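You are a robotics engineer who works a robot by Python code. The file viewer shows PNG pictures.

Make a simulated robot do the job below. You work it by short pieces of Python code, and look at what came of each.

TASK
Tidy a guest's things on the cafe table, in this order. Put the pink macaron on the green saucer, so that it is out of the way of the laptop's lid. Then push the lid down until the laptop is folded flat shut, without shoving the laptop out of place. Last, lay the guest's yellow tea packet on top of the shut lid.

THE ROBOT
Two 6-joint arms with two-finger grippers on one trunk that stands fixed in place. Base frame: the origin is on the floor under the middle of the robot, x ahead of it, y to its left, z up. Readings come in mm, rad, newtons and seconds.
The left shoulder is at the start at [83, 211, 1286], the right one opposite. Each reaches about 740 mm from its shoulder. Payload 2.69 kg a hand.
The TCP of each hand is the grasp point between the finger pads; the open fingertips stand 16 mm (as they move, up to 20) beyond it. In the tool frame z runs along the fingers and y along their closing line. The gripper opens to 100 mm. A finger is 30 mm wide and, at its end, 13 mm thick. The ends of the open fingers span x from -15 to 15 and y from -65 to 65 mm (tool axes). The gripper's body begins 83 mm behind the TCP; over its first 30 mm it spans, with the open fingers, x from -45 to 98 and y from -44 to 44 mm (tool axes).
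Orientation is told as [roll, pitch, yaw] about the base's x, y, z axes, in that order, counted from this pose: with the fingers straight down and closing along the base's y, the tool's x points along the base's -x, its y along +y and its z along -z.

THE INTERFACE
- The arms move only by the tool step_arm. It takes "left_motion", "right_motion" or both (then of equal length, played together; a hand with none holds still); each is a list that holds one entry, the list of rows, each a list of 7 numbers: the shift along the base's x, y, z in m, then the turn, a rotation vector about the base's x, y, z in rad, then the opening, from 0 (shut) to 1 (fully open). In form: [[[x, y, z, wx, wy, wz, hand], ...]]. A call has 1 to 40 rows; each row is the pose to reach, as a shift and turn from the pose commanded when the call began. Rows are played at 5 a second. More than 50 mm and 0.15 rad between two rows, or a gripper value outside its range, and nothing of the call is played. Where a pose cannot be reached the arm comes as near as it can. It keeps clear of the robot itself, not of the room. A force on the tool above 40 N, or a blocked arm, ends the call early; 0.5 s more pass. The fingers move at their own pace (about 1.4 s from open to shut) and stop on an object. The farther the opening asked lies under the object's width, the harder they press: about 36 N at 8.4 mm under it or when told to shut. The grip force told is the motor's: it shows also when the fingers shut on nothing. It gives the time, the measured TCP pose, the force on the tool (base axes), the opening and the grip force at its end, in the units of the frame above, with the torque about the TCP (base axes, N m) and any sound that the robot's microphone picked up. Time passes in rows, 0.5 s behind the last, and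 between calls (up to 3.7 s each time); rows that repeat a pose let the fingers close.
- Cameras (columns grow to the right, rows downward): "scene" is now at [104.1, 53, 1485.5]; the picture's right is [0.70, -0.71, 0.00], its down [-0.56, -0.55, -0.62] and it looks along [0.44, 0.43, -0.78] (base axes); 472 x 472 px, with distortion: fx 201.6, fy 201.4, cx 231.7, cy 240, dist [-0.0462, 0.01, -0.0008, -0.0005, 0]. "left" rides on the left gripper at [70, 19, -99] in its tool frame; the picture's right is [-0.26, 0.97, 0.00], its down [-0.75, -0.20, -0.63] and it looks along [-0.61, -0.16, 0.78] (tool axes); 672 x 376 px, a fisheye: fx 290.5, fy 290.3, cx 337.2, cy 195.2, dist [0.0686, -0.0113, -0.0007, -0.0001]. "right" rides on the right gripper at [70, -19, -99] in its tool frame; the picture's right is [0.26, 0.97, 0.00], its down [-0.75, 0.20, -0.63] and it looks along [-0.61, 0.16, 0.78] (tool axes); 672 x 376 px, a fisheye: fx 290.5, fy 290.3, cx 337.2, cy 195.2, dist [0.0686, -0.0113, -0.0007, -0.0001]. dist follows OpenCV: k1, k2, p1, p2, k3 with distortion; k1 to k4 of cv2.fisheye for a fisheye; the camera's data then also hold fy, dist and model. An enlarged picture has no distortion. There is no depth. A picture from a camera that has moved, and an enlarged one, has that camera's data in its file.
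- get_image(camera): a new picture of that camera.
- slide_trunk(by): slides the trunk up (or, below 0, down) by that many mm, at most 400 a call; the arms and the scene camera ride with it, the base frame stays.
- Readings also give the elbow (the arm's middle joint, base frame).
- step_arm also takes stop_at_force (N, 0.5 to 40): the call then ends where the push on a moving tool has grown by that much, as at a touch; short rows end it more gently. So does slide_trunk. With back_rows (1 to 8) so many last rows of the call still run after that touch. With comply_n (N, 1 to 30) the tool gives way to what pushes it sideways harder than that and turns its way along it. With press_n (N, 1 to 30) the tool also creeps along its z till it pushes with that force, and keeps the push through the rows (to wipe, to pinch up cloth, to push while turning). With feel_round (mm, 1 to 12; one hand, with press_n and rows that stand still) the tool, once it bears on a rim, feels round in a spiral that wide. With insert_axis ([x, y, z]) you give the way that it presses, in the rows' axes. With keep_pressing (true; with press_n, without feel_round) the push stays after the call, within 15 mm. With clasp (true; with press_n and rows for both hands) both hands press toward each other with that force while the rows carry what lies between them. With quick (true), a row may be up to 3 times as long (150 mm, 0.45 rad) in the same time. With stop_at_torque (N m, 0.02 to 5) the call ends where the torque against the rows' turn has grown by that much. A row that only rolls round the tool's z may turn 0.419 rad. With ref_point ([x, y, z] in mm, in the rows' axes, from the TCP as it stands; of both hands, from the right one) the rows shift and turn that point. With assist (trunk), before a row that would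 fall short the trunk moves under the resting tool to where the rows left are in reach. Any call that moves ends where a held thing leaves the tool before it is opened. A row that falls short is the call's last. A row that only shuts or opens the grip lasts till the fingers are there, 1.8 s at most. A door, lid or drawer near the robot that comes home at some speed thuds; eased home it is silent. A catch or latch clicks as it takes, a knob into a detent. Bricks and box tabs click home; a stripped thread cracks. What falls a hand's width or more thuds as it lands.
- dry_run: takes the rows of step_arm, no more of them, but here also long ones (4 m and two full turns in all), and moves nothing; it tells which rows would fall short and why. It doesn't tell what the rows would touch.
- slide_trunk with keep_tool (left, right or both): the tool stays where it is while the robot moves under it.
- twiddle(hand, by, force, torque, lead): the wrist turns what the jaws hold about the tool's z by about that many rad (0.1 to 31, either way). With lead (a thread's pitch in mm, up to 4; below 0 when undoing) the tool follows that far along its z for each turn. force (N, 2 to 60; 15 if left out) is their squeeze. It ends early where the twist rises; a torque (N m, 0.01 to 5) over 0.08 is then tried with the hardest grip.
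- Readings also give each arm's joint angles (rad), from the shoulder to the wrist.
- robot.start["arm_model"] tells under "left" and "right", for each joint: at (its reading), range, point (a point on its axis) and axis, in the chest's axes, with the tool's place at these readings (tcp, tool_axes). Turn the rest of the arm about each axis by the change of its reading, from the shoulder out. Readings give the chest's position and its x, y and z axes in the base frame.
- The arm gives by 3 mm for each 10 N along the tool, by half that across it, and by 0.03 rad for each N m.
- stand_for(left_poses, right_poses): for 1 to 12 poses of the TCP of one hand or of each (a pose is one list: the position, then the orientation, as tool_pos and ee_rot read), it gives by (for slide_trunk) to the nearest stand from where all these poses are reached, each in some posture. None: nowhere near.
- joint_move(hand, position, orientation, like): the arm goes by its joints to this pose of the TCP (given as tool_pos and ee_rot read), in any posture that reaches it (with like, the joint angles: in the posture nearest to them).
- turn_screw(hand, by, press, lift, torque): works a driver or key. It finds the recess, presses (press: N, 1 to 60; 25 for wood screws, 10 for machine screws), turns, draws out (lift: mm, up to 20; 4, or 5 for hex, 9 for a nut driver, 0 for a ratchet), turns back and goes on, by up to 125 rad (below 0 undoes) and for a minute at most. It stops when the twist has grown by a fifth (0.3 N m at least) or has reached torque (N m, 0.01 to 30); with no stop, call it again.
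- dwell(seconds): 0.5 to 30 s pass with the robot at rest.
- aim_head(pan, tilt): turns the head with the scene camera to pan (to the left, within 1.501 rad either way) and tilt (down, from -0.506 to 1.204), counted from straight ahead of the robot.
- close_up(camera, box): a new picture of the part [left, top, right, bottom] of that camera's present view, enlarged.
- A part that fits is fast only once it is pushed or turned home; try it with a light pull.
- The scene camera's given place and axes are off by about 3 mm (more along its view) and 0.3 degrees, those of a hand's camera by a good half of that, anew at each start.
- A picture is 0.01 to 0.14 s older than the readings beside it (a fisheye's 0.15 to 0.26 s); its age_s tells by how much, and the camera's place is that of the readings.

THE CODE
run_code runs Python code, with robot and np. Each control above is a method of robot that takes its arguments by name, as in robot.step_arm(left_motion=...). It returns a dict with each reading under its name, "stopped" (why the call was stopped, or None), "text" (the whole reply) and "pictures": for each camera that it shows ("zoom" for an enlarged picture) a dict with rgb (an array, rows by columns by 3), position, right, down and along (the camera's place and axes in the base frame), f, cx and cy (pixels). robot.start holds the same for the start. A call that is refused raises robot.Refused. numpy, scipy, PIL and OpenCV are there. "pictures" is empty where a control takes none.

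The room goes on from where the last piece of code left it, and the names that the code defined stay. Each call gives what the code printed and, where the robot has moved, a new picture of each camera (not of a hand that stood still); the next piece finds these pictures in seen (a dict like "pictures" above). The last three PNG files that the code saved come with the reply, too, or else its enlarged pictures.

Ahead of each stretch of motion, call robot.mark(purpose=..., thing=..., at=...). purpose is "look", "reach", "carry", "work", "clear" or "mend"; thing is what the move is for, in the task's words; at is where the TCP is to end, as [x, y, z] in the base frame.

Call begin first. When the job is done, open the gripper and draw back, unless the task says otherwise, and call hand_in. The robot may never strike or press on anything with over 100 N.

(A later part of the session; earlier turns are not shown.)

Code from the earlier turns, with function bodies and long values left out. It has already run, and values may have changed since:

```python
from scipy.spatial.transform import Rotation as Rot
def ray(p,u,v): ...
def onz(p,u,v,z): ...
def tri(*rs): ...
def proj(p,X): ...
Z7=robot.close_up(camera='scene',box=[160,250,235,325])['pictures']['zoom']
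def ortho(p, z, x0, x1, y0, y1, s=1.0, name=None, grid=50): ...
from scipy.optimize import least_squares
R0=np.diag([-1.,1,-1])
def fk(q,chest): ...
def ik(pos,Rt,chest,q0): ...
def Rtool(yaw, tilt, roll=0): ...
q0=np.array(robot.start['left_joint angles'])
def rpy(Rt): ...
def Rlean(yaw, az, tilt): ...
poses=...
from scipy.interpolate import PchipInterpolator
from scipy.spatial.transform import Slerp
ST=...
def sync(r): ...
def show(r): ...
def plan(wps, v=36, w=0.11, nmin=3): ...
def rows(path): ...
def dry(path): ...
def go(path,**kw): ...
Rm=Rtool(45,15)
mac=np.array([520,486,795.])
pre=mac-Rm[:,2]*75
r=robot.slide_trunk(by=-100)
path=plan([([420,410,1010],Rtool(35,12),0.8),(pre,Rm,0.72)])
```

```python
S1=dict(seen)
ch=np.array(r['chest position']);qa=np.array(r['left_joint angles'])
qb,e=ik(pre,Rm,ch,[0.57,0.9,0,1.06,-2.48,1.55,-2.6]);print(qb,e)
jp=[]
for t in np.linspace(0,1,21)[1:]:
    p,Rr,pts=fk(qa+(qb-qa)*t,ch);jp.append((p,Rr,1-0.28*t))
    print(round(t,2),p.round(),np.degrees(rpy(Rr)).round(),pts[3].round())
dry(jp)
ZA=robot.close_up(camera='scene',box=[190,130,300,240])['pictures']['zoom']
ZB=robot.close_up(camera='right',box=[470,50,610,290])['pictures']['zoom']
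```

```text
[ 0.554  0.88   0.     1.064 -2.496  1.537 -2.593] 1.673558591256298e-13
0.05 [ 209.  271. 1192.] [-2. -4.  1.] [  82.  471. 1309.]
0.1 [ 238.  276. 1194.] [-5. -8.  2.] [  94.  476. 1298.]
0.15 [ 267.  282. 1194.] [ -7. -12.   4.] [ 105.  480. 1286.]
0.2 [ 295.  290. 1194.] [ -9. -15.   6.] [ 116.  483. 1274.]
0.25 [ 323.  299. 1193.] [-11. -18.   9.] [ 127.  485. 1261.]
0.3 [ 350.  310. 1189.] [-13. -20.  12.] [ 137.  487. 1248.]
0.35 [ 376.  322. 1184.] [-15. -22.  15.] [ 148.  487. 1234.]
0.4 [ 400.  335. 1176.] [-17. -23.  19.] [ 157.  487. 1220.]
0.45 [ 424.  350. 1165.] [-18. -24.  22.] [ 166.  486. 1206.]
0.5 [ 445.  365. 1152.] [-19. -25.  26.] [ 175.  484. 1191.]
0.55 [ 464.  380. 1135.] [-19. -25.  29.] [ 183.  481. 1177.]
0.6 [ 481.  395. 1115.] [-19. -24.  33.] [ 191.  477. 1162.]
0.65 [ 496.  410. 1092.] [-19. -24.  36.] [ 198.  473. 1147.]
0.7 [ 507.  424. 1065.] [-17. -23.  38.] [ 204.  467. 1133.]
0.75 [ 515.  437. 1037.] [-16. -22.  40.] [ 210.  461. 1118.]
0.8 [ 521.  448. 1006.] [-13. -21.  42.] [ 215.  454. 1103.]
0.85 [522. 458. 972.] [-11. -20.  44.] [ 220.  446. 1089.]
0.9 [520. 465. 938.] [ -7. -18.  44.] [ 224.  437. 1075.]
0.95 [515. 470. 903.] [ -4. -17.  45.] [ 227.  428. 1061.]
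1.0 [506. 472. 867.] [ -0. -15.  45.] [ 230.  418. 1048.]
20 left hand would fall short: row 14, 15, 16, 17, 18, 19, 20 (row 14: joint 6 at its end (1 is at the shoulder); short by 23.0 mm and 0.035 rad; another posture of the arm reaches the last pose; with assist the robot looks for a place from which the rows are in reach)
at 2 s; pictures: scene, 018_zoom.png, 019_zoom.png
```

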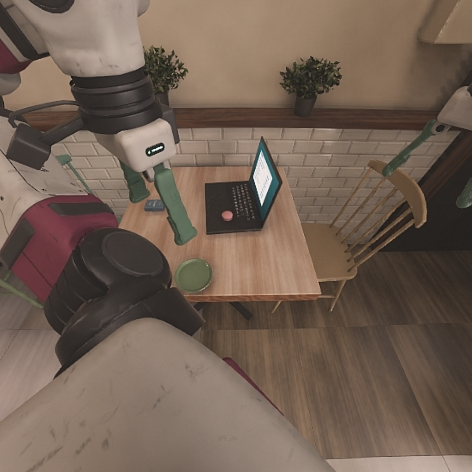

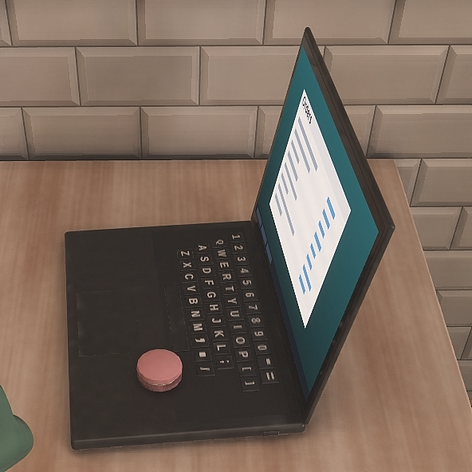

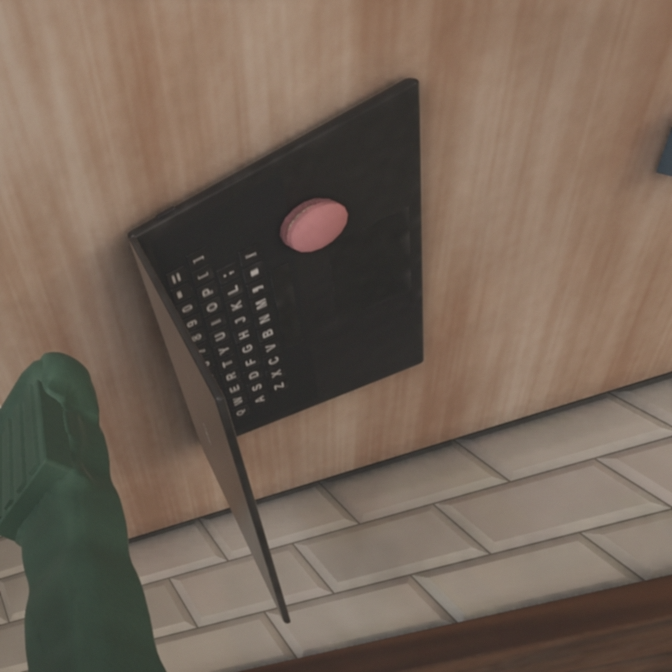

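```python
robot.mark(purpose='reach',thing='pink macaron',at=list(map(float,pre)))
r=robot.joint_move(hand='left',position=list(map(float,pre)),orientation=list(map(float,rpy(Rm))),like=list(map(float,qb)))
show(r);sync(r)
```

```text
{'stopped': None, 'clock': 4.3, 'left_tool_pos': [506.8, 471.9, 866.4], 'left_ee_rot': [0.0, -0.262, 0.784], 'left_ft_force': [-0.6, -0.3, 0.1], 'left_moment': [-0.01, -0.03, -0.02], 'left_opening': 100.1, 'left_grasp_force': 0.0, 'left_joint angles': [0.553, 0.878, 0.0, 1.066, -2.498, 1.536, -2.592], 'chest position': [2.0, 1.3, 1179.5]}
[]
at 4 s; pictures: scene, left
```

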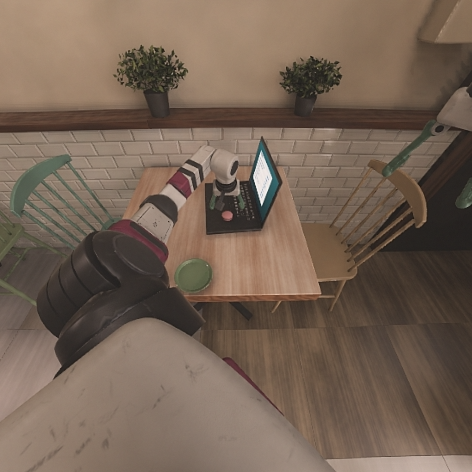

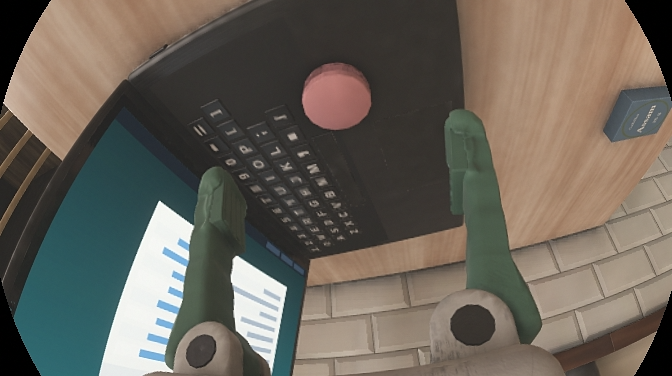

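```python
S2=dict(seen)
L1=robot.close_up(camera='left',box=[200,30,400,230])['pictures']['zoom']
L2=robot.close_up(camera='left',box=[100,0,500,300])['pictures']['zoom']
ZC=robot.close_up(camera='scene',box=[195,165,275,245])['pictures']['zoom']
```

```text
at 4 s; pictures: 023_zoom.png, 024_zoom.png, 025_zoom.png
```

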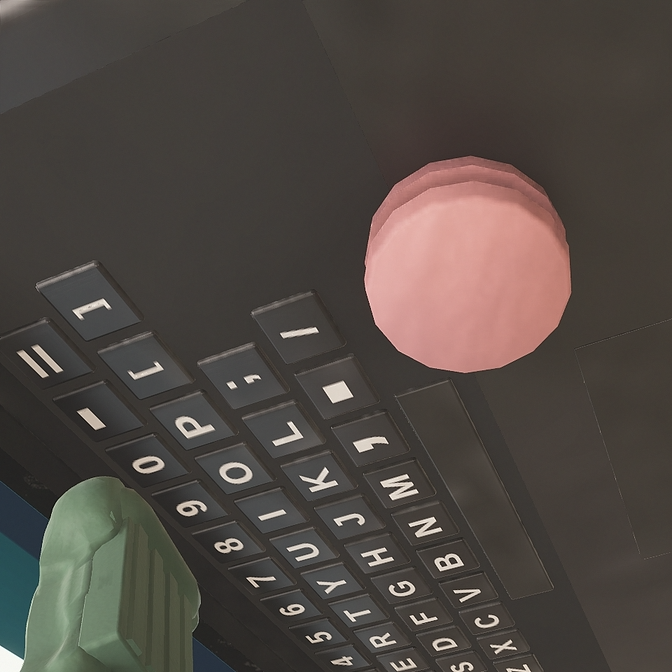

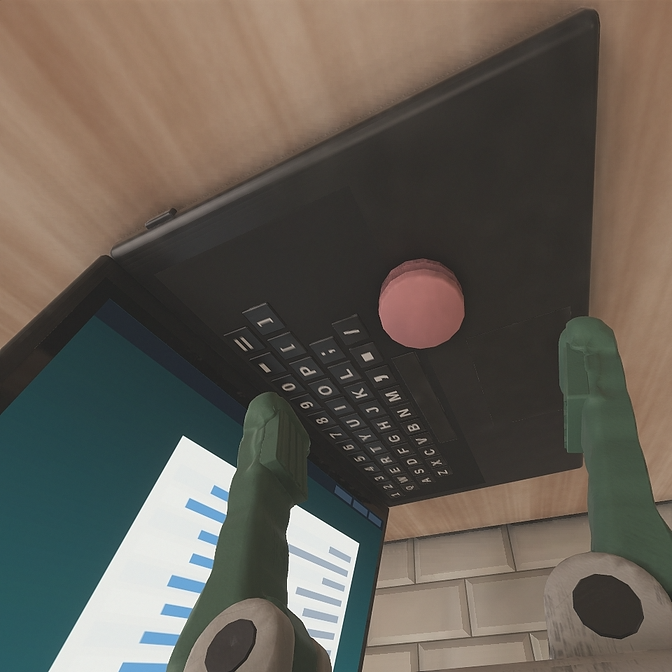

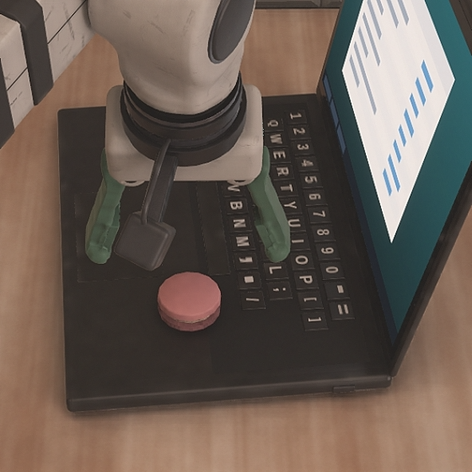

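```python
print('mac',tri(ray(L1,467,282),ray(ZC,189,293),ray(ZB,317,225)))
print('/',tri(ray(L1,299,332),ray(ZC,253,299),ray(ZB,252,258)))
print(']',tri(ray(L1,92,307),ray(ZC,316,320),ray(ZB,199,262)))
print('=',tri(ray(L1,40,360),ray(ZC,342,309),ray(ZB,177,278)))
print('1',tri(ray(L2,393,495),ray(ZC,296,116)))
print('Z',tri(ray(L2,445,473),ray(ZA,185,254),ray(ZB,279,387)))
for z in (786,790,794):
    a=[onz(L1,*uv,z) for uv in [(364,275),(571,288),(467,193),(467,372)]]
    print(z,np.mean(a,0),np.linalg.norm(a[0]-a[1]))
ortho(L2,772,380,800,320,780,2,'o1.png',20);
```

```text
mac (array([514.398, 480.529, 798.518]), [3.6, 4.0, 1.5])
/ (array([557.392, 460.385, 779.303]), [4.7, 2.1, 2.8])
] (array([574.608, 415.813, 777.116]), [4.8, 2.6, 2.9])
= (array([595.172, 408.027, 777.252]), [4.2, 3.0, 1.3])
1 (array([752.394, 588.735, 768.361]), [3.3, 3.3])
Z (array([681.726, 609.793, 772.562]), [3.0, 2.3, 2.3])
786 [518.424 484.635 786.   ] 45.46330633676601
790 [516.117 482.968 790.   ] 44.312336556088404
794 [513.811 481.301 794.   ] 43.16136677541078
at 4 s; pictures: o1.png
```

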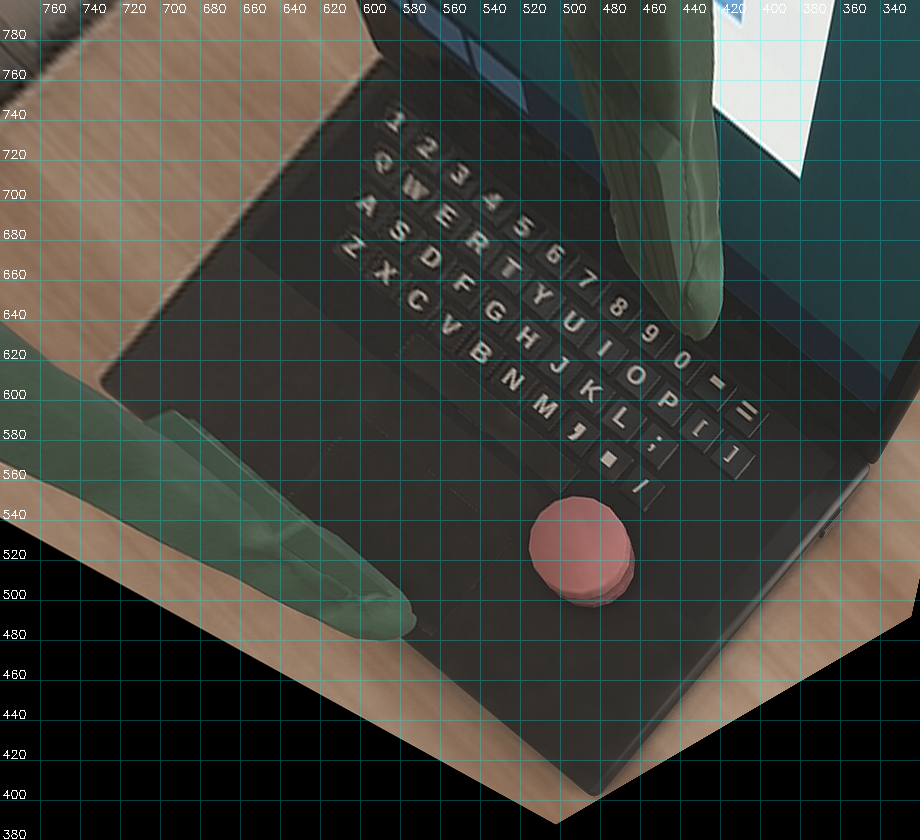

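```python
cam={'ZA':'s','ZC':'s','Z6':'s','Z2':'s','Z1':'s','Z7':'s','ZB':'r','Z5':'r','Z3':'r','Z8':'r','L1':'l','L2':'l','Z4':'l'}
obs={
'k/':[('L1',299,332),('ZC',253,299),('ZB',252,258),('Z6',251,228),('Z5',203,392)],
'k]':[('L1',92,307),('ZC',316,320),('ZB',199,262),('Z6',317,251),('Z5',143,398)],
'k=':[('L1',40,360),('ZC',342,309),('ZB',177,278),('Z6',348,238),('Z5',120,418)],
'k.':[('L1',339,393),('ZC',251,279),('ZB',256,281),('Z6',248,205),('Z5',208,416)],
'k1':[('L2',393,495),('ZC',296,116),('Z6',299,18),('Z5',182,594)],
'kZ':[('L2',445,473),('ZA',185,254),('ZB',279,387),('Z6',223,45),('Z5',244,547)],
'k0':[('L1',149,466),('ZC',334,269),('Z6',337,193),('Z5',135,460)],
'kQ':[('L2',409,489),('ZC',273,124),('Z6',274,28),('Z5',204,579),('ZB',241,413)],
'mac':[('L1',467,282),('ZC',189,293),('ZB',317,225),('Z6',185,226),('Z5',271,357)],
'lidf':[('Z2',298,37),('Z3',298,629),('ZA',308,27),('ZB',288,622)],
'lidn':[('Z2',371,241),('Z5',143,524),('ZA',393,227),('ZB',220,399)],
'tab':[('Z1',450,387),('Z3',110,386),('Z4',66,539)],
}
def corr(p,x):
    A=np.array([p['right'],p['down'],p['along']]).T
    B=A@Rot.from_rotvec(x[3:]).as_matrix()
    q=dict(p);q['position']=np.array(p['position'])+A@x[:3];q['right'],q['down'],q['along']=B.T
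    return q
def bundle(obs):
    names=list(obs);G=globals()
    X0=np.array([tri(*[ray(G[c],u,v) for c,u,v in obs[n]])[0] for n in names])
    sg=np.array([[2,2,3,.004,.004,.004],[1.2,1.2,2,.0023,.0023,.0023],[1.2,1.2,2,.0023,.0023,.0023]])
    def f(x):
        C=x[:18].reshape(3,6)*sg;zd=x[18];X=x[19:].reshape(-1,3)
        res=list(x[:18])
        for n,Xi in zip(names,X):
            if n[0]=='k':res.append((Xi[2]-zd)/0.1)
            for c,u,v in obs[n]:
                p=corr(G[c],C['srl'.index(cam[c])])
                res+=list((proj(p,Xi)[0]-[u,v])/(1.2 if n[0]=='k' else 2))
        return np.array(res)
    s=least_squares(f,np.r_[np.zeros(18),772,X0.ravel()])
    cov=np.linalg.inv(s.jac.T@s.jac)
    print('rms',np.sqrt(np.mean(s.fun**2)),'zd',s.x[18],np.sqrt(cov[18,18]))
    C=s.x[:18].reshape(3,6)*sg;print(s.x[:18].reshape(3,6))
    X=dict(zip(names,s.x[19:].reshape(-1,3)))
    for n in names:print(n,X[n].round(1))
    return dict(zip('srl',C)),X
CC,XX=bundle(obs)
```

```text
rms 1.0007927512906598 zd 777.5065166011382 1.717746476423419
[[-0.475  1.112  1.694 -0.144  0.11   0.371]
 [ 0.009 -1.438  1.233  2.47   0.799 -0.366]
 [-0.436  2.495 -1.23  -0.446 -0.512 -0.886]]
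k/ [556.3 458.8 777.5]
k] [572.3 413.6 777.5]
k= [593.8 405.8 777.5]
k. [570.8 475.4 777.5]
k1 [739.4 579.7 777.5]
kZ [674.9 601.7 777.5]
k0 [620.9 438.4 777.5]
kQ [717.3 587.1 777.5]
mac [514.1 480.  796.7]
lidf [806.2 561.2 996.2]
lidn [600.1 313.8 995.2]
tab [495.8  29.8 764.7]
at 4 s; pictures: none, as the robot has not moved
```

```python
mac=np.array([512.5,478.5,798.])
robot.mark(purpose='reach',thing='pink macaron',at=list(map(float,mac)))
path=plan([(mac-Rm[:,2]*14,Rm,0.66)],v=20)
r=go(path)
r=go(plan([(mac,Rm,0.66)],v=6),stop_at_force=3)
L3=robot.close_up(camera='left',box=[230,60,450,240])['pictures']['zoom']
ZD=robot.close_up(camera='right',box=[520,80,590,150])['pictures']['zoom']
```

```text
{'stopped': None, 'clock': 5.5, 'left_tool_pos': [509.4, 476.8, 813.0], 'left_ee_rot': [0.002, -0.252, 0.784], 'left_ft_force': [0.1, -0.1, -0.7], 'left_moment': [0.01, 0.0, 0.02], 'left_opening': 66.1, 'left_grasp_force': 0.0, 'left_joint angles': [0.555, 0.799, 0.0, 0.881, -2.553, 1.368, -2.663], 'chest position': [1.9, 1.3, 1179.5]}
["left joints allow a turn about the tool's z of: [0.349, -5.585]"]
{'stopped': None, 'clock': 7.0, 'left_tool_pos': [512.5, 479.3, 798.9], 'left_ee_rot': [0.002, -0.256, 0.785], 'left_ft_force': [-0.2, 0.5, 0.2], 'left_moment': [-0.01, -0.01, 0.02], 'left_opening': 66.1, 'left_grasp_force': 0.0, 'left_joint angles': [0.574, 0.778, 0.0, 0.798, -2.567, 1.307, -2.695], 'chest position': [1.8, 1.3, 1179.5]}
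["left joints allow a turn about the tool's z of: [0.175, -5.585]"]
at 7 s; pictures: scene, left, 028_zoom.png, 029_zoom.png
```

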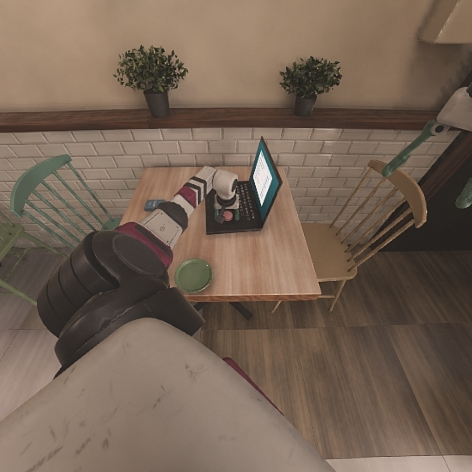

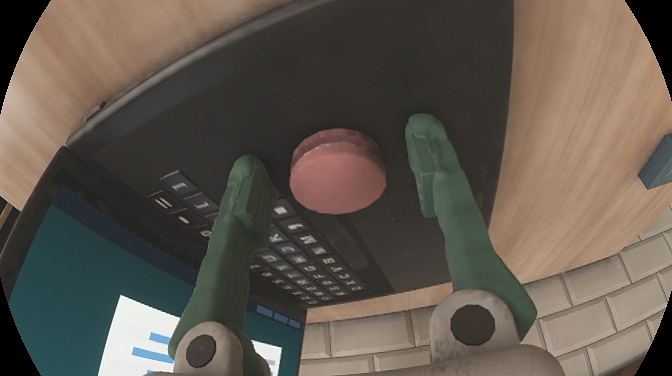

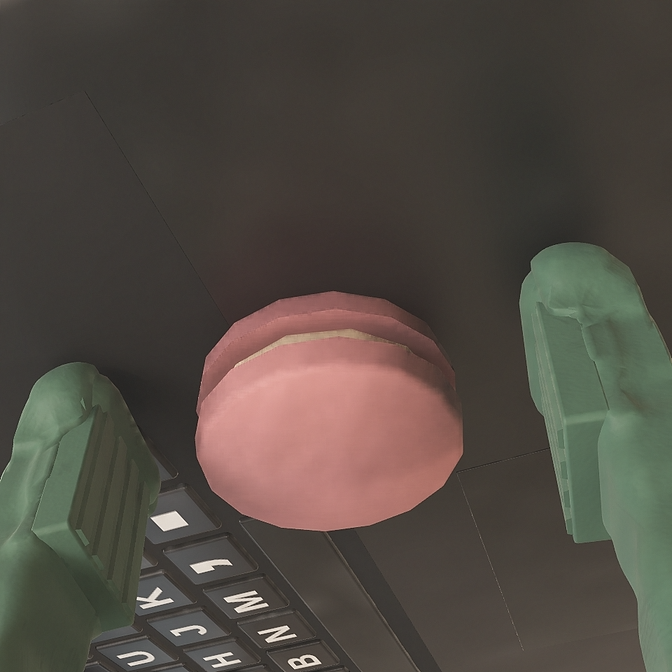

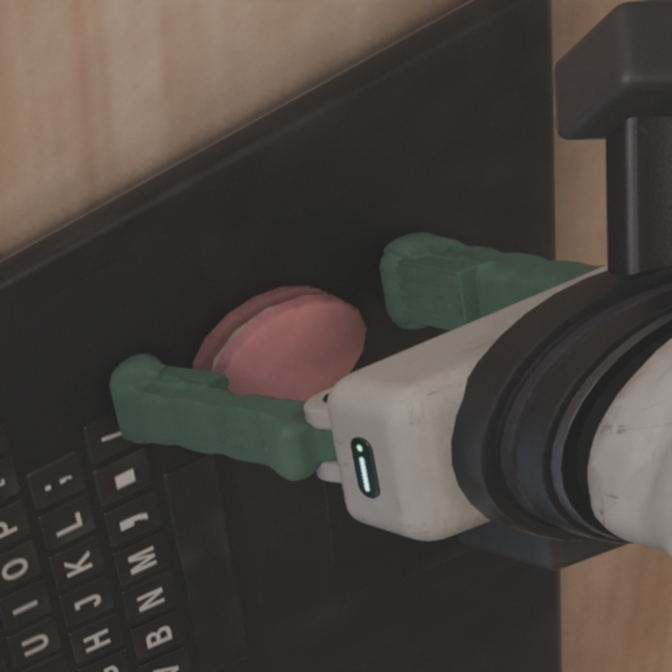

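```python
print('mac',tri(ray(L1,467,282),ray(L3,330,441)))
print('.',tri(ray(L1,339,393),ray(L3,169,521)))
print('pad',tri(ray(L1,577,348),ray(L3,457,474)))
print('space',tri(ray(L1,395,396),ray(L3,240,523)))
for z in (786,790,794):
    a=[onz(L3,*uv,z) for uv in [(195,445),(464,445)]]
    b=[onz(L1,*uv,z) for uv in [(364,275),(571,285)]]
    print(z,np.mean(a,0),np.linalg.norm(a[0]-a[1]),np.mean(b,0),np.linalg.norm(b[0]-b[1]))
```

```text
mac (array([509.539, 477.183, 800.65 ]), [0.7, 0.7])
. (array([559.007, 470.926, 786.622]), [0.8, 0.8])
pad (array([522.483, 515.504, 785.143]), [1.6, 1.6])
space (array([553.693, 483.611, 786.688]), [0.7, 0.7])
786 [525.521 487.414 786.   ] 48.198098350645424 [516.927 483.992 786.   ] 45.30245442908999
790 [521.435 484.647 790.   ] 46.051189738144515 [514.658 482.342 790.   ] 44.155556848606736
794 [517.349 481.881 794.   ] 43.9042811256436 [512.389 480.692 794.   ] 43.00865926812343
at 7 s; pictures: none, as the robot has not moved
```

```python
def grip(g,n=2):
    return go([(ST['p'],ST['R'],g)]*n)
r=grip(0.41,1)
```

```text
{'stopped': None, 'clock': 8.0, 'left_tool_pos': [512.8, 479.3, 798.6], 'left_ee_rot': [0.003, -0.265, 0.783], 'left_ft_force': [0.7, -1.2, 0.3], 'left_moment': [0.0, 0.01, -0.03], 'left_opening': 41.0, 'left_grasp_force': 0.1, 'left_joint angles': [0.567, 0.778, 0.0, 0.808, -2.571, 1.304, -2.688], 'chest position': [1.8, 1.3, 1179.5]}
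["left joints allow a turn about the tool's z of: [0.175, -5.585]"]
at 8 s; pictures: scene, left
```

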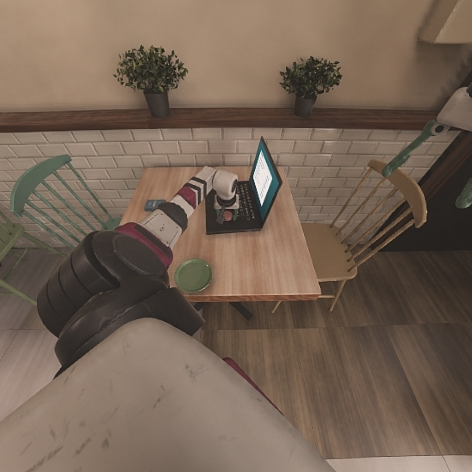

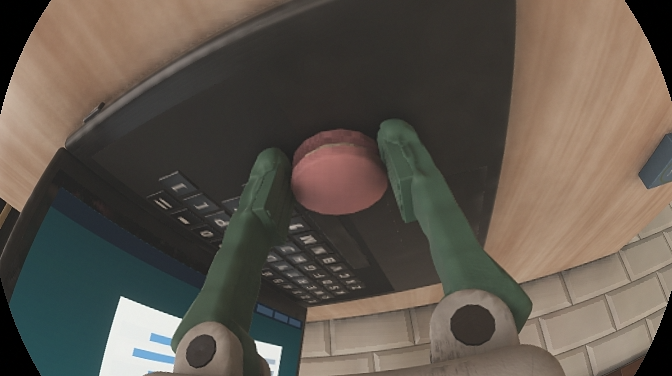

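```python
r=grip(0.378,1)
L4=robot.close_up(camera='left',box=[250,100,430,240])['pictures']['zoom']
ZD=robot.close_up(camera='right',box=[520,80,590,150])['pictures']['zoom']
```

```text
{'stopped': None, 'clock': 9.0, 'left_tool_pos': [512.4, 479.0, 799.3], 'left_ee_rot': [0.001, -0.265, 0.783], 'left_ft_force': [0.4, 0.0, 0.7], 'left_moment': [-0.03, -0.02, 0.0], 'left_opening': 40.8, 'left_grasp_force': 8.4, 'left_joint angles': [0.565, 0.78, 0.0, 0.815, -2.571, 1.307, -2.686], 'chest position': [1.8, 1.3, 1179.5]}
["left joints allow a turn about the tool's z of: [0.175, -5.585]"]
at 9 s; pictures: scene, 034_zoom.png, 035_zoom.png
```

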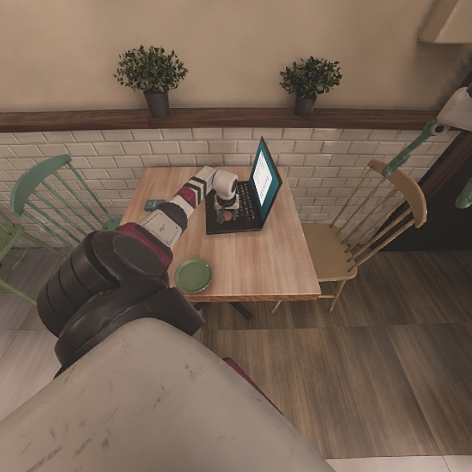

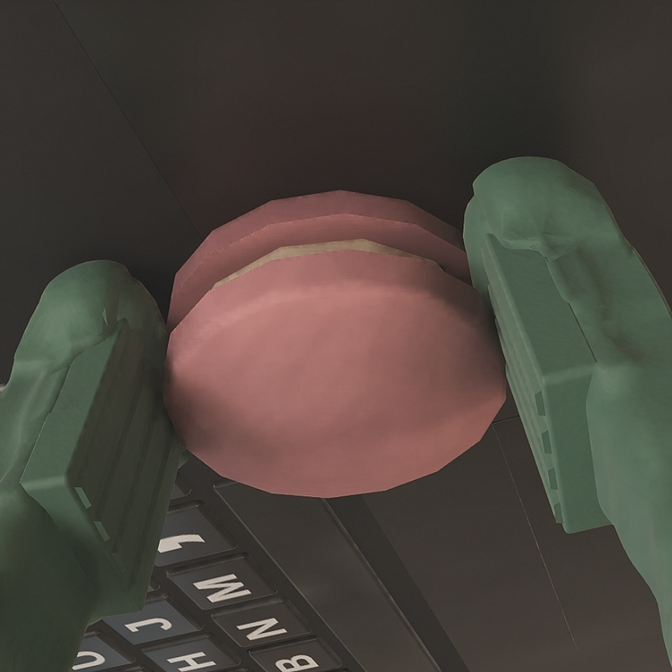

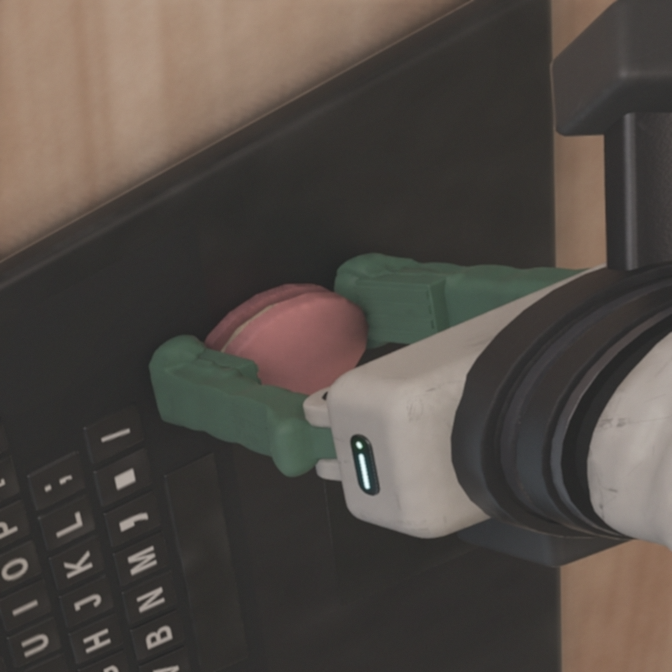

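```python
a=onz(corr(Z7,CC['s']),239,240,765);b=onz(Z7,239,240,762);c=onz(S1['scene'],194,275.5,770);print(a,b,c)
Rs=Rtool(60,15)
sa=np.array([249,375,812.])
robot.mark(purpose='carry',thing='pink macaron',at=[249,375,787])
path=plan([([505,475,835],Rm,0.378),([390,430,865],Rtool(52,15),0.378),([265,382,845],Rs,0.378),(sa,Rs,0.378)],v=30)
t=dry(path)
if 'short' not in t: r=go(path)
```

```text
[248.66  376.672 765.   ] [250.149 379.036 762.   ] [250.308 376.475 770.   ]
14 every row is in reach
{'stopped': None, 'clock': 12.2, 'left_tool_pos': [247.2, 376.5, 812.8], 'left_ee_rot': [-0.004, -0.263, 1.049], 'left_ft_force': [0.5, -0.5, -0.7], 'left_moment': [0.0, -0.01, 0.01], 'left_opening': 40.8, 'left_grasp_force': 8.6, 'left_joint angles': [-0.335, 1.025, 0.0, 2.197, -2.443, 1.569, -1.669], 'chest position': [1.8, 1.3, 1179.5]}
["left joints allow a turn about the tool's z of: [1.222, -4.538]"]
at 12 s; pictures: scene, left
```

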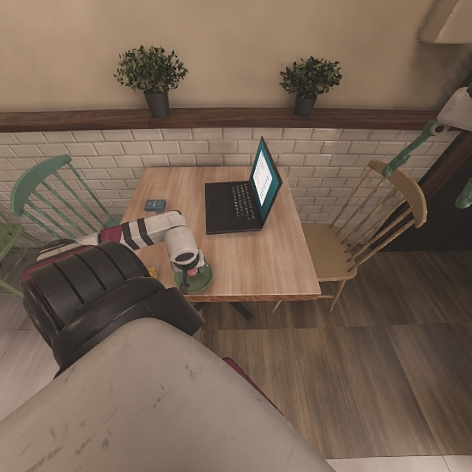

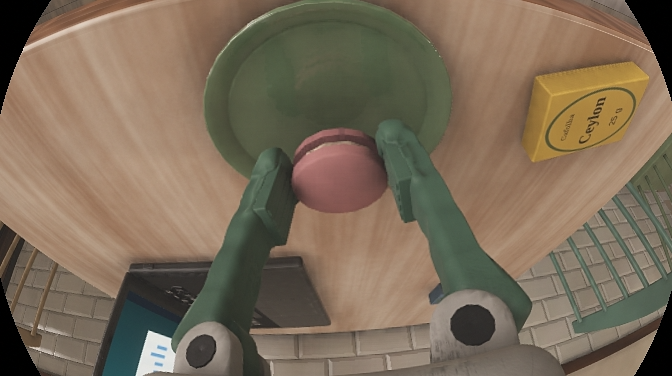

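```python
S3=dict(seen)
L5=robot.close_up(camera='left',box=[510,40,660,180])['pictures']['zoom']
def circ(P):
    P=np.array(P)[:,:2];A=np.c_[2*P,np.ones(len(P))];s=np.linalg.lstsq(A,(P**2).sum(1),rcond=None)[0]
    return s[:2],np.sqrt(s[2]+s[0]**2+s[1]**2)
for z in (760,765,770,775):
    print(z,circ([onz(S3['left'],*uv,z) for uv in [(204,105),(452,95),(232,38),(430,42),(222,156),(437,142)]]),circ([onz(Z7,*uv,z) for uv in [(345,225),(245,138),(132,250),(228,337),(160,178),(315,300)]]))
```

```text
760 (array([257.338, 384.829]), np.float64(71.69088240578758)) (array([253.956, 383.833]), np.float64(66.43685399433346))
765 (array([254.506, 381.748]), np.float64(68.9377763226162)) (array([252.923, 381.553]), np.float64(65.97898456639193))
770 (array([251.674, 378.667]), np.float64(66.1846702394429)) (array([251.89 , 379.272]), np.float64(65.52111513844929))
775 (array([248.843, 375.586]), np.float64(63.43156415627405)) (array([250.858, 376.992]), np.float64(65.0632457105062))
at 12 s; pictures: 040_zoom.png
```

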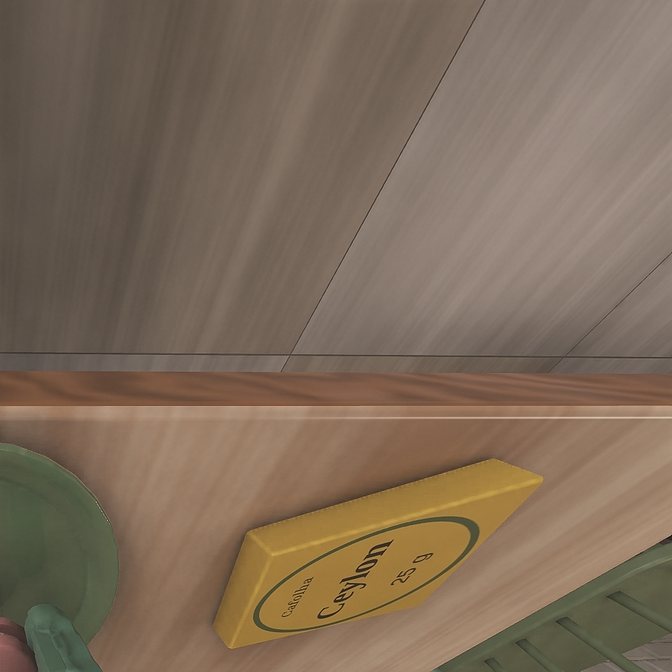

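```python
robot.mark(purpose='carry',thing='pink macaron',at=[249,374,783])
zs=[807,802,797,793,790,787.5,785,783,781,779,777,775]
r=go([(np.array([249,374.,z]),Rs,0.378) for z in zs],stop_at_force=2)
```

```text
{'stopped': "stopped in row 6 (left hand): the force on the tool changed by as much as was asked; the commanded pose now lies on the row's line, as far along as the tool got", 'clock': 14.0, 'left_tool_pos': [248.1, 375.6, 793.2], 'left_ee_rot': [-0.002, -0.263, 1.049], 'left_ft_force': [-1.0, 0.0, -0.1], 'left_moment': [0.03, 0.0, 0.04], 'left_opening': 40.8, 'left_grasp_force': 8.4, 'left_joint angles': [-0.344, 0.946, 0.0, 2.15, -2.512, 1.552, -1.733], 'chest position': [1.7, 1.2, 1179.5]}
["left joints allow a turn about the tool's z of: [1.222, -4.712]", "stopped in row 6 (left hand): the force on the tool changed by as much as was asked; the commanded pose now lies on the row's line, as far along as the tool got"]
at 14 s; pictures: scene, left
```

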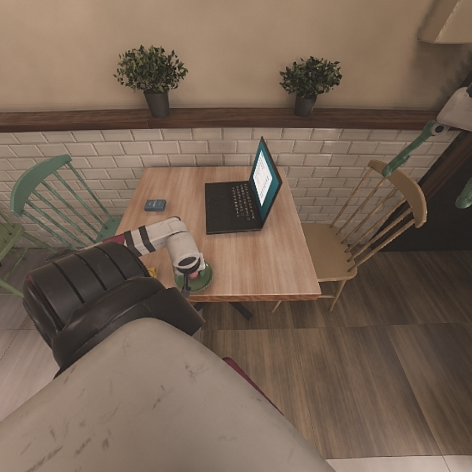

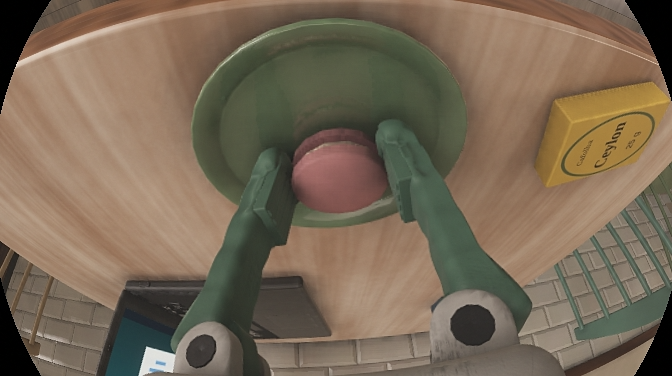

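```python
S4=dict(seen)
L6=robot.close_up(camera='left',box=[250,70,430,230])['pictures']['zoom']
ZE=robot.close_up(camera='right',box=[540,0,600,12])['pictures']['zoom']
for z in (755,760,765,770):
    print(z,circ([onz(S4['left'],*uv,z) for uv in [(219,125),(441,120),(330,47),(250,70),(410,68),(236,175),(430,160)]]),circ([onz(Z7,*uv,z) for uv in [(327,230),(245,158),(152,250),(230,321),(178,190),(300,295)]]))
```

```text
755 (array([261.374, 388.305]), np.float64(61.889588407042744)) (array([253.752, 383.262]), np.float64(54.704774038058176))
760 (array([258.065, 384.654]), np.float64(59.22881504474537)) (array([252.728, 381.001]), np.float64(54.33034026641089))
765 (array([254.756, 381.004]), np.float64(56.5680416824484)) (array([251.704, 378.741]), np.float64(53.95590649475837))
770 (array([251.446, 377.354]), np.float64(53.90726832014867)) (array([250.679, 376.48 ]), np.float64(53.581472723110025))
at 14 s; pictures: 043_zoom.png, 044_zoom.png
```

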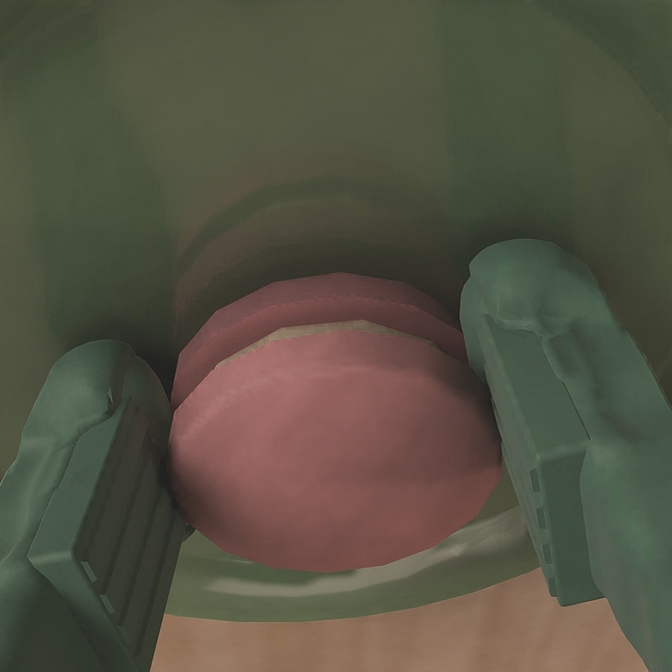

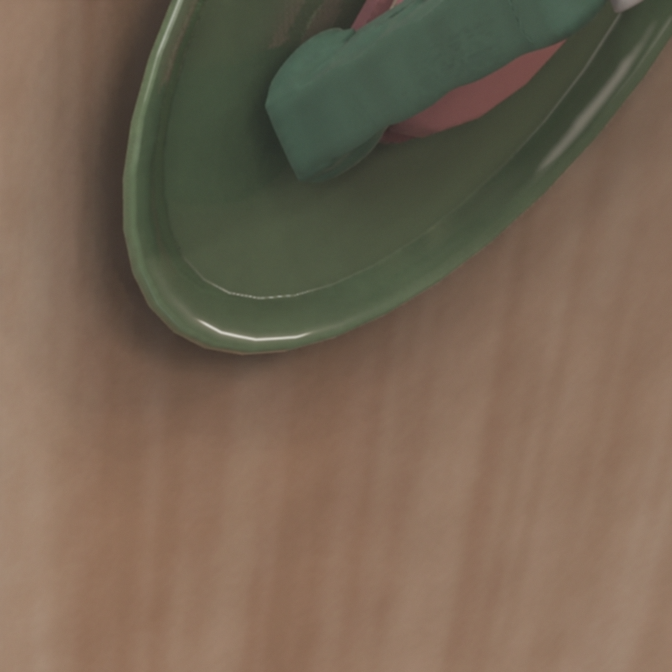

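```python
p=ST['p'].copy()
r=go([(p-[0,0,d],ST['R'],0.378) for d in np.arange(1.5,13,1.5)],stop_at_force=3)
```

```text
{'stopped': "stopped in row 2 (left hand): the force on the tool changed by as much as was asked; the commanded pose now lies on the row's line, as far along as the tool got", 'clock': 14.9, 'left_tool_pos': [248.0, 375.4, 793.2], 'left_ee_rot': [-0.002, -0.263, 1.049], 'left_ft_force': [-0.5, -0.2, 0.7], 'left_moment': [-0.01, -0.01, 0.0], 'left_opening': 40.8, 'left_grasp_force': 8.3, 'left_joint angles': [-0.344, 0.946, 0.0, 2.15, -2.512, 1.552, -1.731], 'chest position': [1.7, 1.3, 1179.5]}
["left joints allow a turn about the tool's z of: [1.222, -4.712]", "stopped in row 2 (left hand): the force on the tool changed by as much as was asked; the commanded pose now lies on the row's line, as far along as the tool got"]
at 15 s; pictures: scene
```

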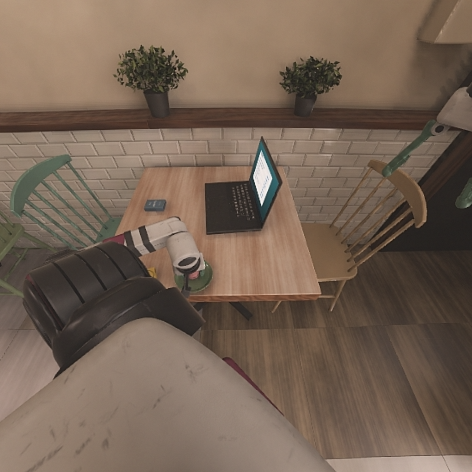

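```python
u=XX['lidf']-XX['lidn'];u[2]=0;print(np.linalg.norm(u));u/=np.linalg.norm(u);v=np.array([-u[1],u[0],0]);ez=np.array([0,0,1.])
O=XX['lidn']*[1,1,0]
def loc(X):return np.array([(X-O)@u,(X-O)@v,X[2]])
def onside(p,a,b,uu=0):
    o,d=ray(p,a,b);return o+d*(uu-(o-O)@u)/(d@u)
cA=corr(ZA,CC['s']);cC=corr(ZC,CC['s']);cB=corr(ZB,CC['r']);cL=corr(L2,CC['l'])
print('front near',loc(onz(cC,67,397,776)),loc(onz(cB,419,84,776)),loc(onz(cL,598,22,776)))
print('front far',loc(onz(cC,58,109,776)),loc(onz(cB,423,361,776)),loc(onz(cL,582,466,776)))
print('back near',loc(onz(cC,391,376,776)),loc(onz(cB,136,240,776)),loc(onz(cL,113,258,776)))
print('back far',loc(onz(cC,319,93,776)),loc(onz(cL,388,506,776)))
print('lid',loc(XX['lidf']),loc(XX['lidn']))
ZF=robot.close_up(camera='scene',box=[230,165,300,240])['pictures']['zoom']
L7=robot.close_up(camera='left',box=[90,250,340,376])['pictures']['zoom']
ZG=robot.close_up(camera='scene',box=[190,130,300,240])['pictures']['zoom']
```

```text
321.9643483358643
front near [  6.971 261.656 776.   ] [  3.464 262.48  776.   ] [  5.435 259.947 776.   ]
front far [326.391 261.042 776.   ] [321.73  261.381 776.   ] [323.692 259.817 776.   ]
back near [  2.792  41.131 776.   ] [  4.308  43.793 776.   ] [  4.452  43.557 776.   ]
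back far [325.534  39.525 776.   ] [320.066  43.755 776.   ]
lid [321.964   0.    996.159] [  0.      0.    995.244]
at 15 s; pictures: 047_zoom.png, 048_zoom.png, 049_zoom.png
```

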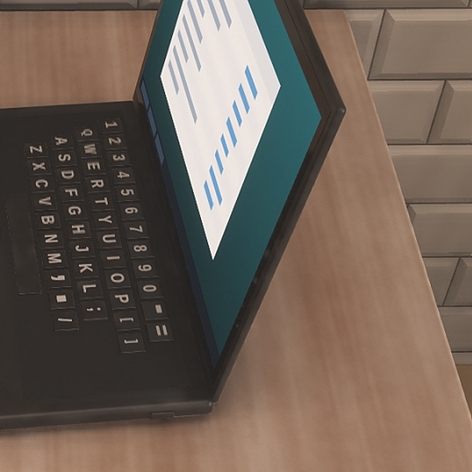

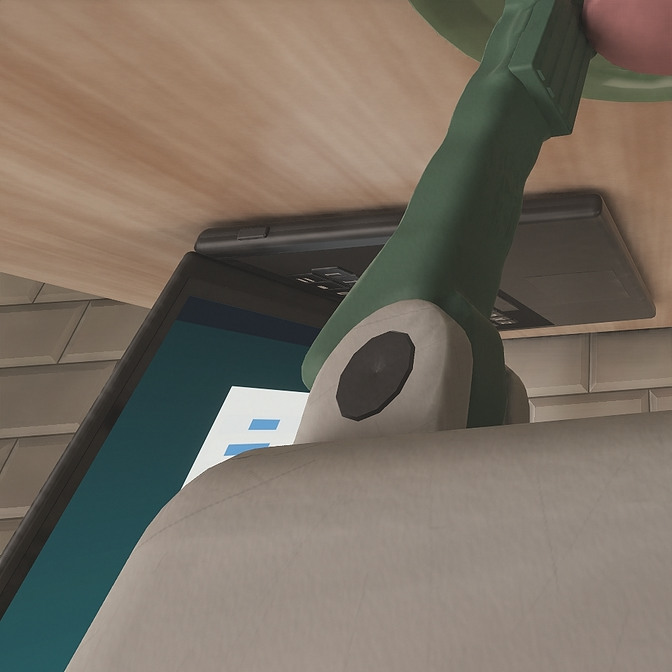

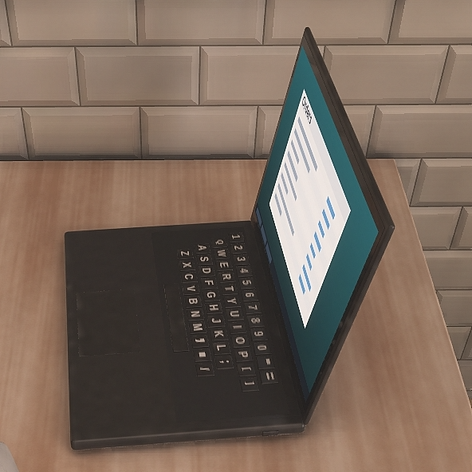

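```python
def W(a,b,z):return O+a*u+b*v+z*ez
def lidpose(th,uu=130,rad=198,off=20):
    t=np.radians(th);k=np.clip((100-th)/100,0,1)
    Rr=Rlean(140,20+28*k,42-14*k)
    F=W(uu,41+rad*np.cos(t)-off*np.sin(t),777+rad*np.sin(t)+off*np.cos(t))
    return F-8*Rr[:,2],Rr
ch=np.array(r['chest position']);q=np.array(r['left_joint angles'])
p0,Rl=lidpose(100);print(loc(p0))
pb=W(loc(p0)[0],-38,976)
g0=ST['g'];ST['g']=0.6
pathA=plan([([246,372,830],ST['R'],0.6),([290,372,900],Rlean(72,50,17),0.5),([560,385,1050],Rlean(128,22,37),0.0),(W(115,0,1050),Rl,0.0),(W(122,-33,1020),Rl,0.0),(pb,Rl,0.0)],v=36,w=0.12)
ST['g']=g0
for p,Rr,g in pathA+[(*lidpose(t),0) for t in range(100,-1,-10)]:
    q,e=ik(p,Rr,ch,q);print(loc(p).round(),q,round(e,1))
t=dry(pathA)
```

```text
[125.374 -10.385 974.464]
[-180.  310.  805.] [-0.344  0.991  0.     2.194 -2.473  1.573 -1.686] 0.0
[-182.  309.  830.] [-0.323  1.088  0.     2.256 -2.386  1.599 -1.598] 0.0
[-175.  301.  862.] [-0.268  1.215  0.     2.297 -2.271  1.595 -1.42 ] 0.0
[-160.  283.  890.] [-0.159  1.278  0.     2.286 -2.178  1.628 -1.305] 0.0
[-146.  266.  912.] [-0.071  1.32   0.     2.258 -2.111  1.63  -1.208] 0.0
[-131.  248.  934.] [ 0.011  1.354  0.     2.217 -2.053  1.619 -1.121] 0.0
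[-114.  229.  956.] [ 0.106  1.357  0.     2.164 -2.02   1.633 -1.052] 0.0
[-96. 209. 977.] [ 0.209  1.331  0.     2.102 -2.016  1.67  -0.997] 0.0
[-77. 189. 996.] [ 0.316  1.283  0.     2.03  -2.042  1.716 -0.954] 0.0
[ -57.  167. 1014.] [ 0.42   1.223  0.     1.952 -2.096  1.759 -0.918] 0.0
[ -37.  145. 1028.] [ 0.514  1.156  0.     1.869 -2.172  1.786 -0.889] 0.0
[ -16.  123. 1040.] [ 0.597  1.087  0.     1.782 -2.263  1.791 -0.862] 0.0
[   6.  101. 1047.] [ 0.668  1.017  0.     1.69  -2.364  1.771 -0.834] 0.0
[  27.   78. 1050.] [ 0.727  0.948  0.     1.593 -2.469  1.726 -0.8  ] 0.0
[  52.   55. 1050.] [ 0.793  0.886  0.     1.448 -2.547  1.646 -0.816] 0.0
[  81.   32. 1050.] [ 0.876  0.83   0.     1.259 -2.615  1.536 -0.841] 0.0
[ 106.   10. 1050.] [ 0.967  0.781  0.     1.056 -2.672  1.41  -0.854] 0.0
[ 120.  -15. 1043.] [ 1.053  0.723  0.     0.86  -2.731  1.29  -0.873] 0.0
[ 123.  -34. 1014.] [ 1.083  0.661  0.     0.713 -2.779  1.165 -0.887] 0.0
[125. -38. 989.] [ 1.074  0.637  0.     0.636 -2.787  1.079 -0.898] 0.0
[125. -38. 976.] [ 1.064  0.626  0.     0.606 -2.789  1.037 -0.902] 0.0
[125. -10. 974.] [ 0.953  0.681  0.     0.789 -2.731  1.118 -0.887] 0.0
[125.  23. 981.] [ 0.882  0.748  0.     0.93  -2.695  1.226 -0.875] 0.0
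[125.  58. 982.] [ 0.812  0.816  0.     1.03  -2.649  1.296 -0.871] 0.0
[125.  92. 976.] [ 0.738  0.881  0.     1.1   -2.597  1.332 -0.871] 0.0
[126. 124. 965.] [ 0.662  0.937  0.     1.142 -2.548  1.34  -0.875] 0.0
[126. 154. 948.] [ 0.586  0.98   0.     1.158 -2.507  1.324 -0.884] 0.0
[126. 181. 926.] [ 0.517  1.003  0.     1.15  -2.48   1.29  -0.901] 0.0
[126. 203. 900.] [ 0.462  1.005  0.     1.116 -2.471  1.245 -0.928] 0.0
[126. 221. 870.] [ 0.428  0.984  0.     1.054 -2.479  1.191 -0.965] 0.0
[126. 233. 838.] [ 0.42   0.945  0.     0.959 -2.503  1.127 -1.012] 0.0
[126. 239. 804.] [ 0.444  0.891  0.     0.818 -2.539  1.048 -1.071] 0.0
21 every row is in reach
at 15 s; pictures: scene
```

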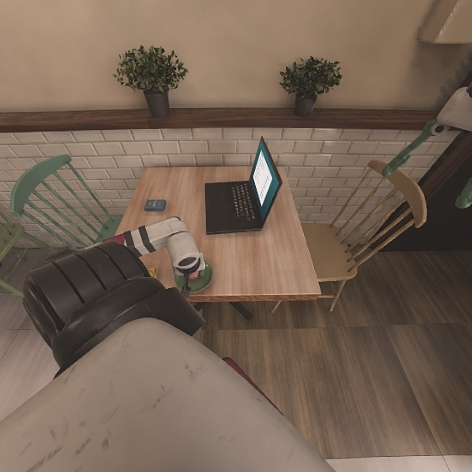

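```python
robot.mark(purpose='clear',thing='pink macaron',at=list(map(float,ST['p'])))
r=grip(0.6,1)
robot.mark(purpose='reach',thing="laptop's lid",at=list(map(float,pb)))
r=go(pathA)
ZH=robot.close_up(camera='scene',box=[160,110,350,300])['pictures']['zoom']
ZI=robot.close_up(camera='right',box=[470,50,610,290])['pictures']['zoom']
```

```text
{'stopped': None, 'clock': 15.8, 'left_tool_pos': [247.2, 373.6, 792.7], 'left_ee_rot': [-0.002, -0.263, 1.049], 'left_ft_force': [0.6, 0.1, 0.4], 'left_moment': [0.0, -0.03, -0.01], 'left_opening': 59.7, 'left_grasp_force': 0.1, 'left_joint angles': [-0.347, 0.944, 0.0, 2.152, -2.513, 1.553, -1.731], 'chest position': [1.8, 1.3, 1179.5]}
["left joints allow a turn about the tool's z of: [1.222, -4.712]"]
{'stopped': None, 'clock': 20.5, 'left_tool_pos': [712.2, 383.7, 975.5], 'left_ee_rot': [-0.661, 0.34, 2.325], 'left_ft_force': [0.3, -0.8, 0.3], 'left_moment': [0.04, -0.01, 0.03], 'left_opening': 0.0, 'left_grasp_force': 33.7, 'left_joint angles': [1.093, 0.62, 0.0, 0.546, -2.791, 1.009, -0.918], 'chest position': [1.9, 1.3, 1179.5]}
["left joints allow a turn about the tool's z of: [2.094, -3.84]"]
at 20 s; pictures: scene, left, 054_zoom.png, 055_zoom.png
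```

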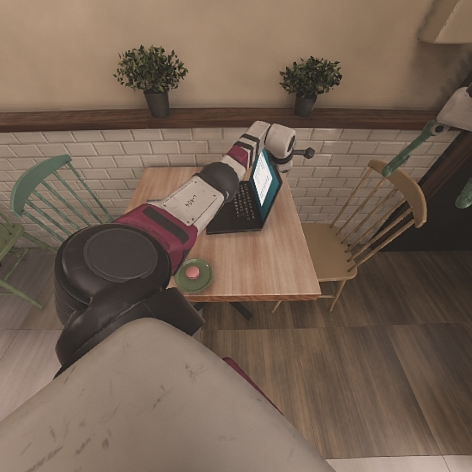

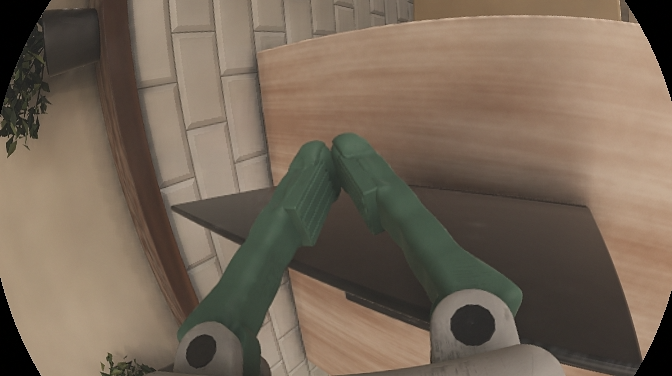

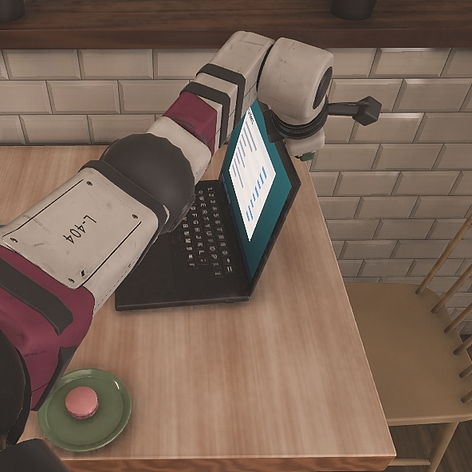

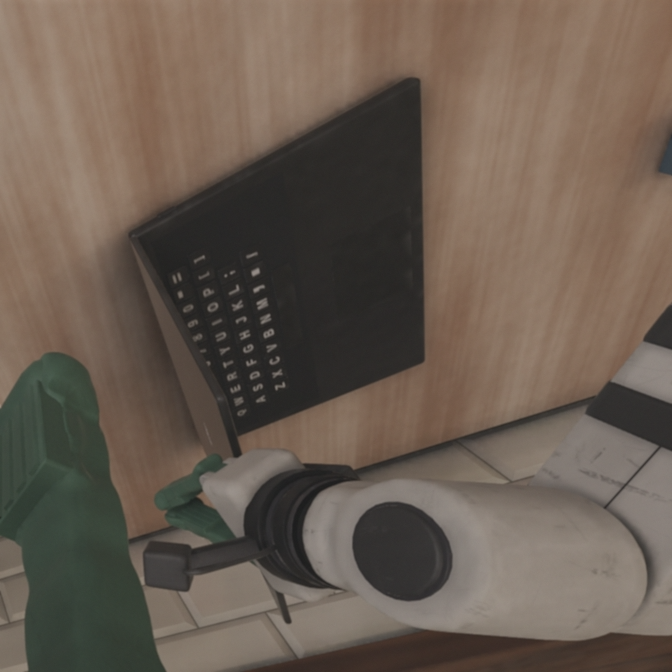

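```python
robot.mark(purpose='work',thing="laptop's lid",at=list(map(float,lidpose(0)[0])))
path=[(W(125.4,vv,z),Rl,0.0) for vv,z in [(-32,976),(-25,976.5),(-17,977),(-9,977.5),(0,978)]]+[(*lidpose(t),0.0) for t in (94,91,88,85,82)]
r=go(path,stop_at_force=9)
ZI=robot.close_up(camera='right',box=[470,50,610,290])['pictures']['zoom']
```

```text
{'stopped': None, 'clock': 24.4, 'left_tool_pos': [642.5, 442.0, 981.9], 'left_ee_rot': [-0.638, 0.269, 2.352], 'left_ft_force': [2.4, -0.9, 0.1], 'left_moment': [0.02, 0.05, 0.09], 'left_opening': 0.0, 'left_grasp_force': 33.4, 'left_joint angles': [0.838, 0.798, 0.0, 0.991, -2.662, 1.279, -0.88], 'chest position': [2.3, 1.1, 1179.5]}
["left joints allow a turn about the tool's z of: [2.094, -3.84]"]
at 24 s; pictures: scene, left, 058_zoom.png
```

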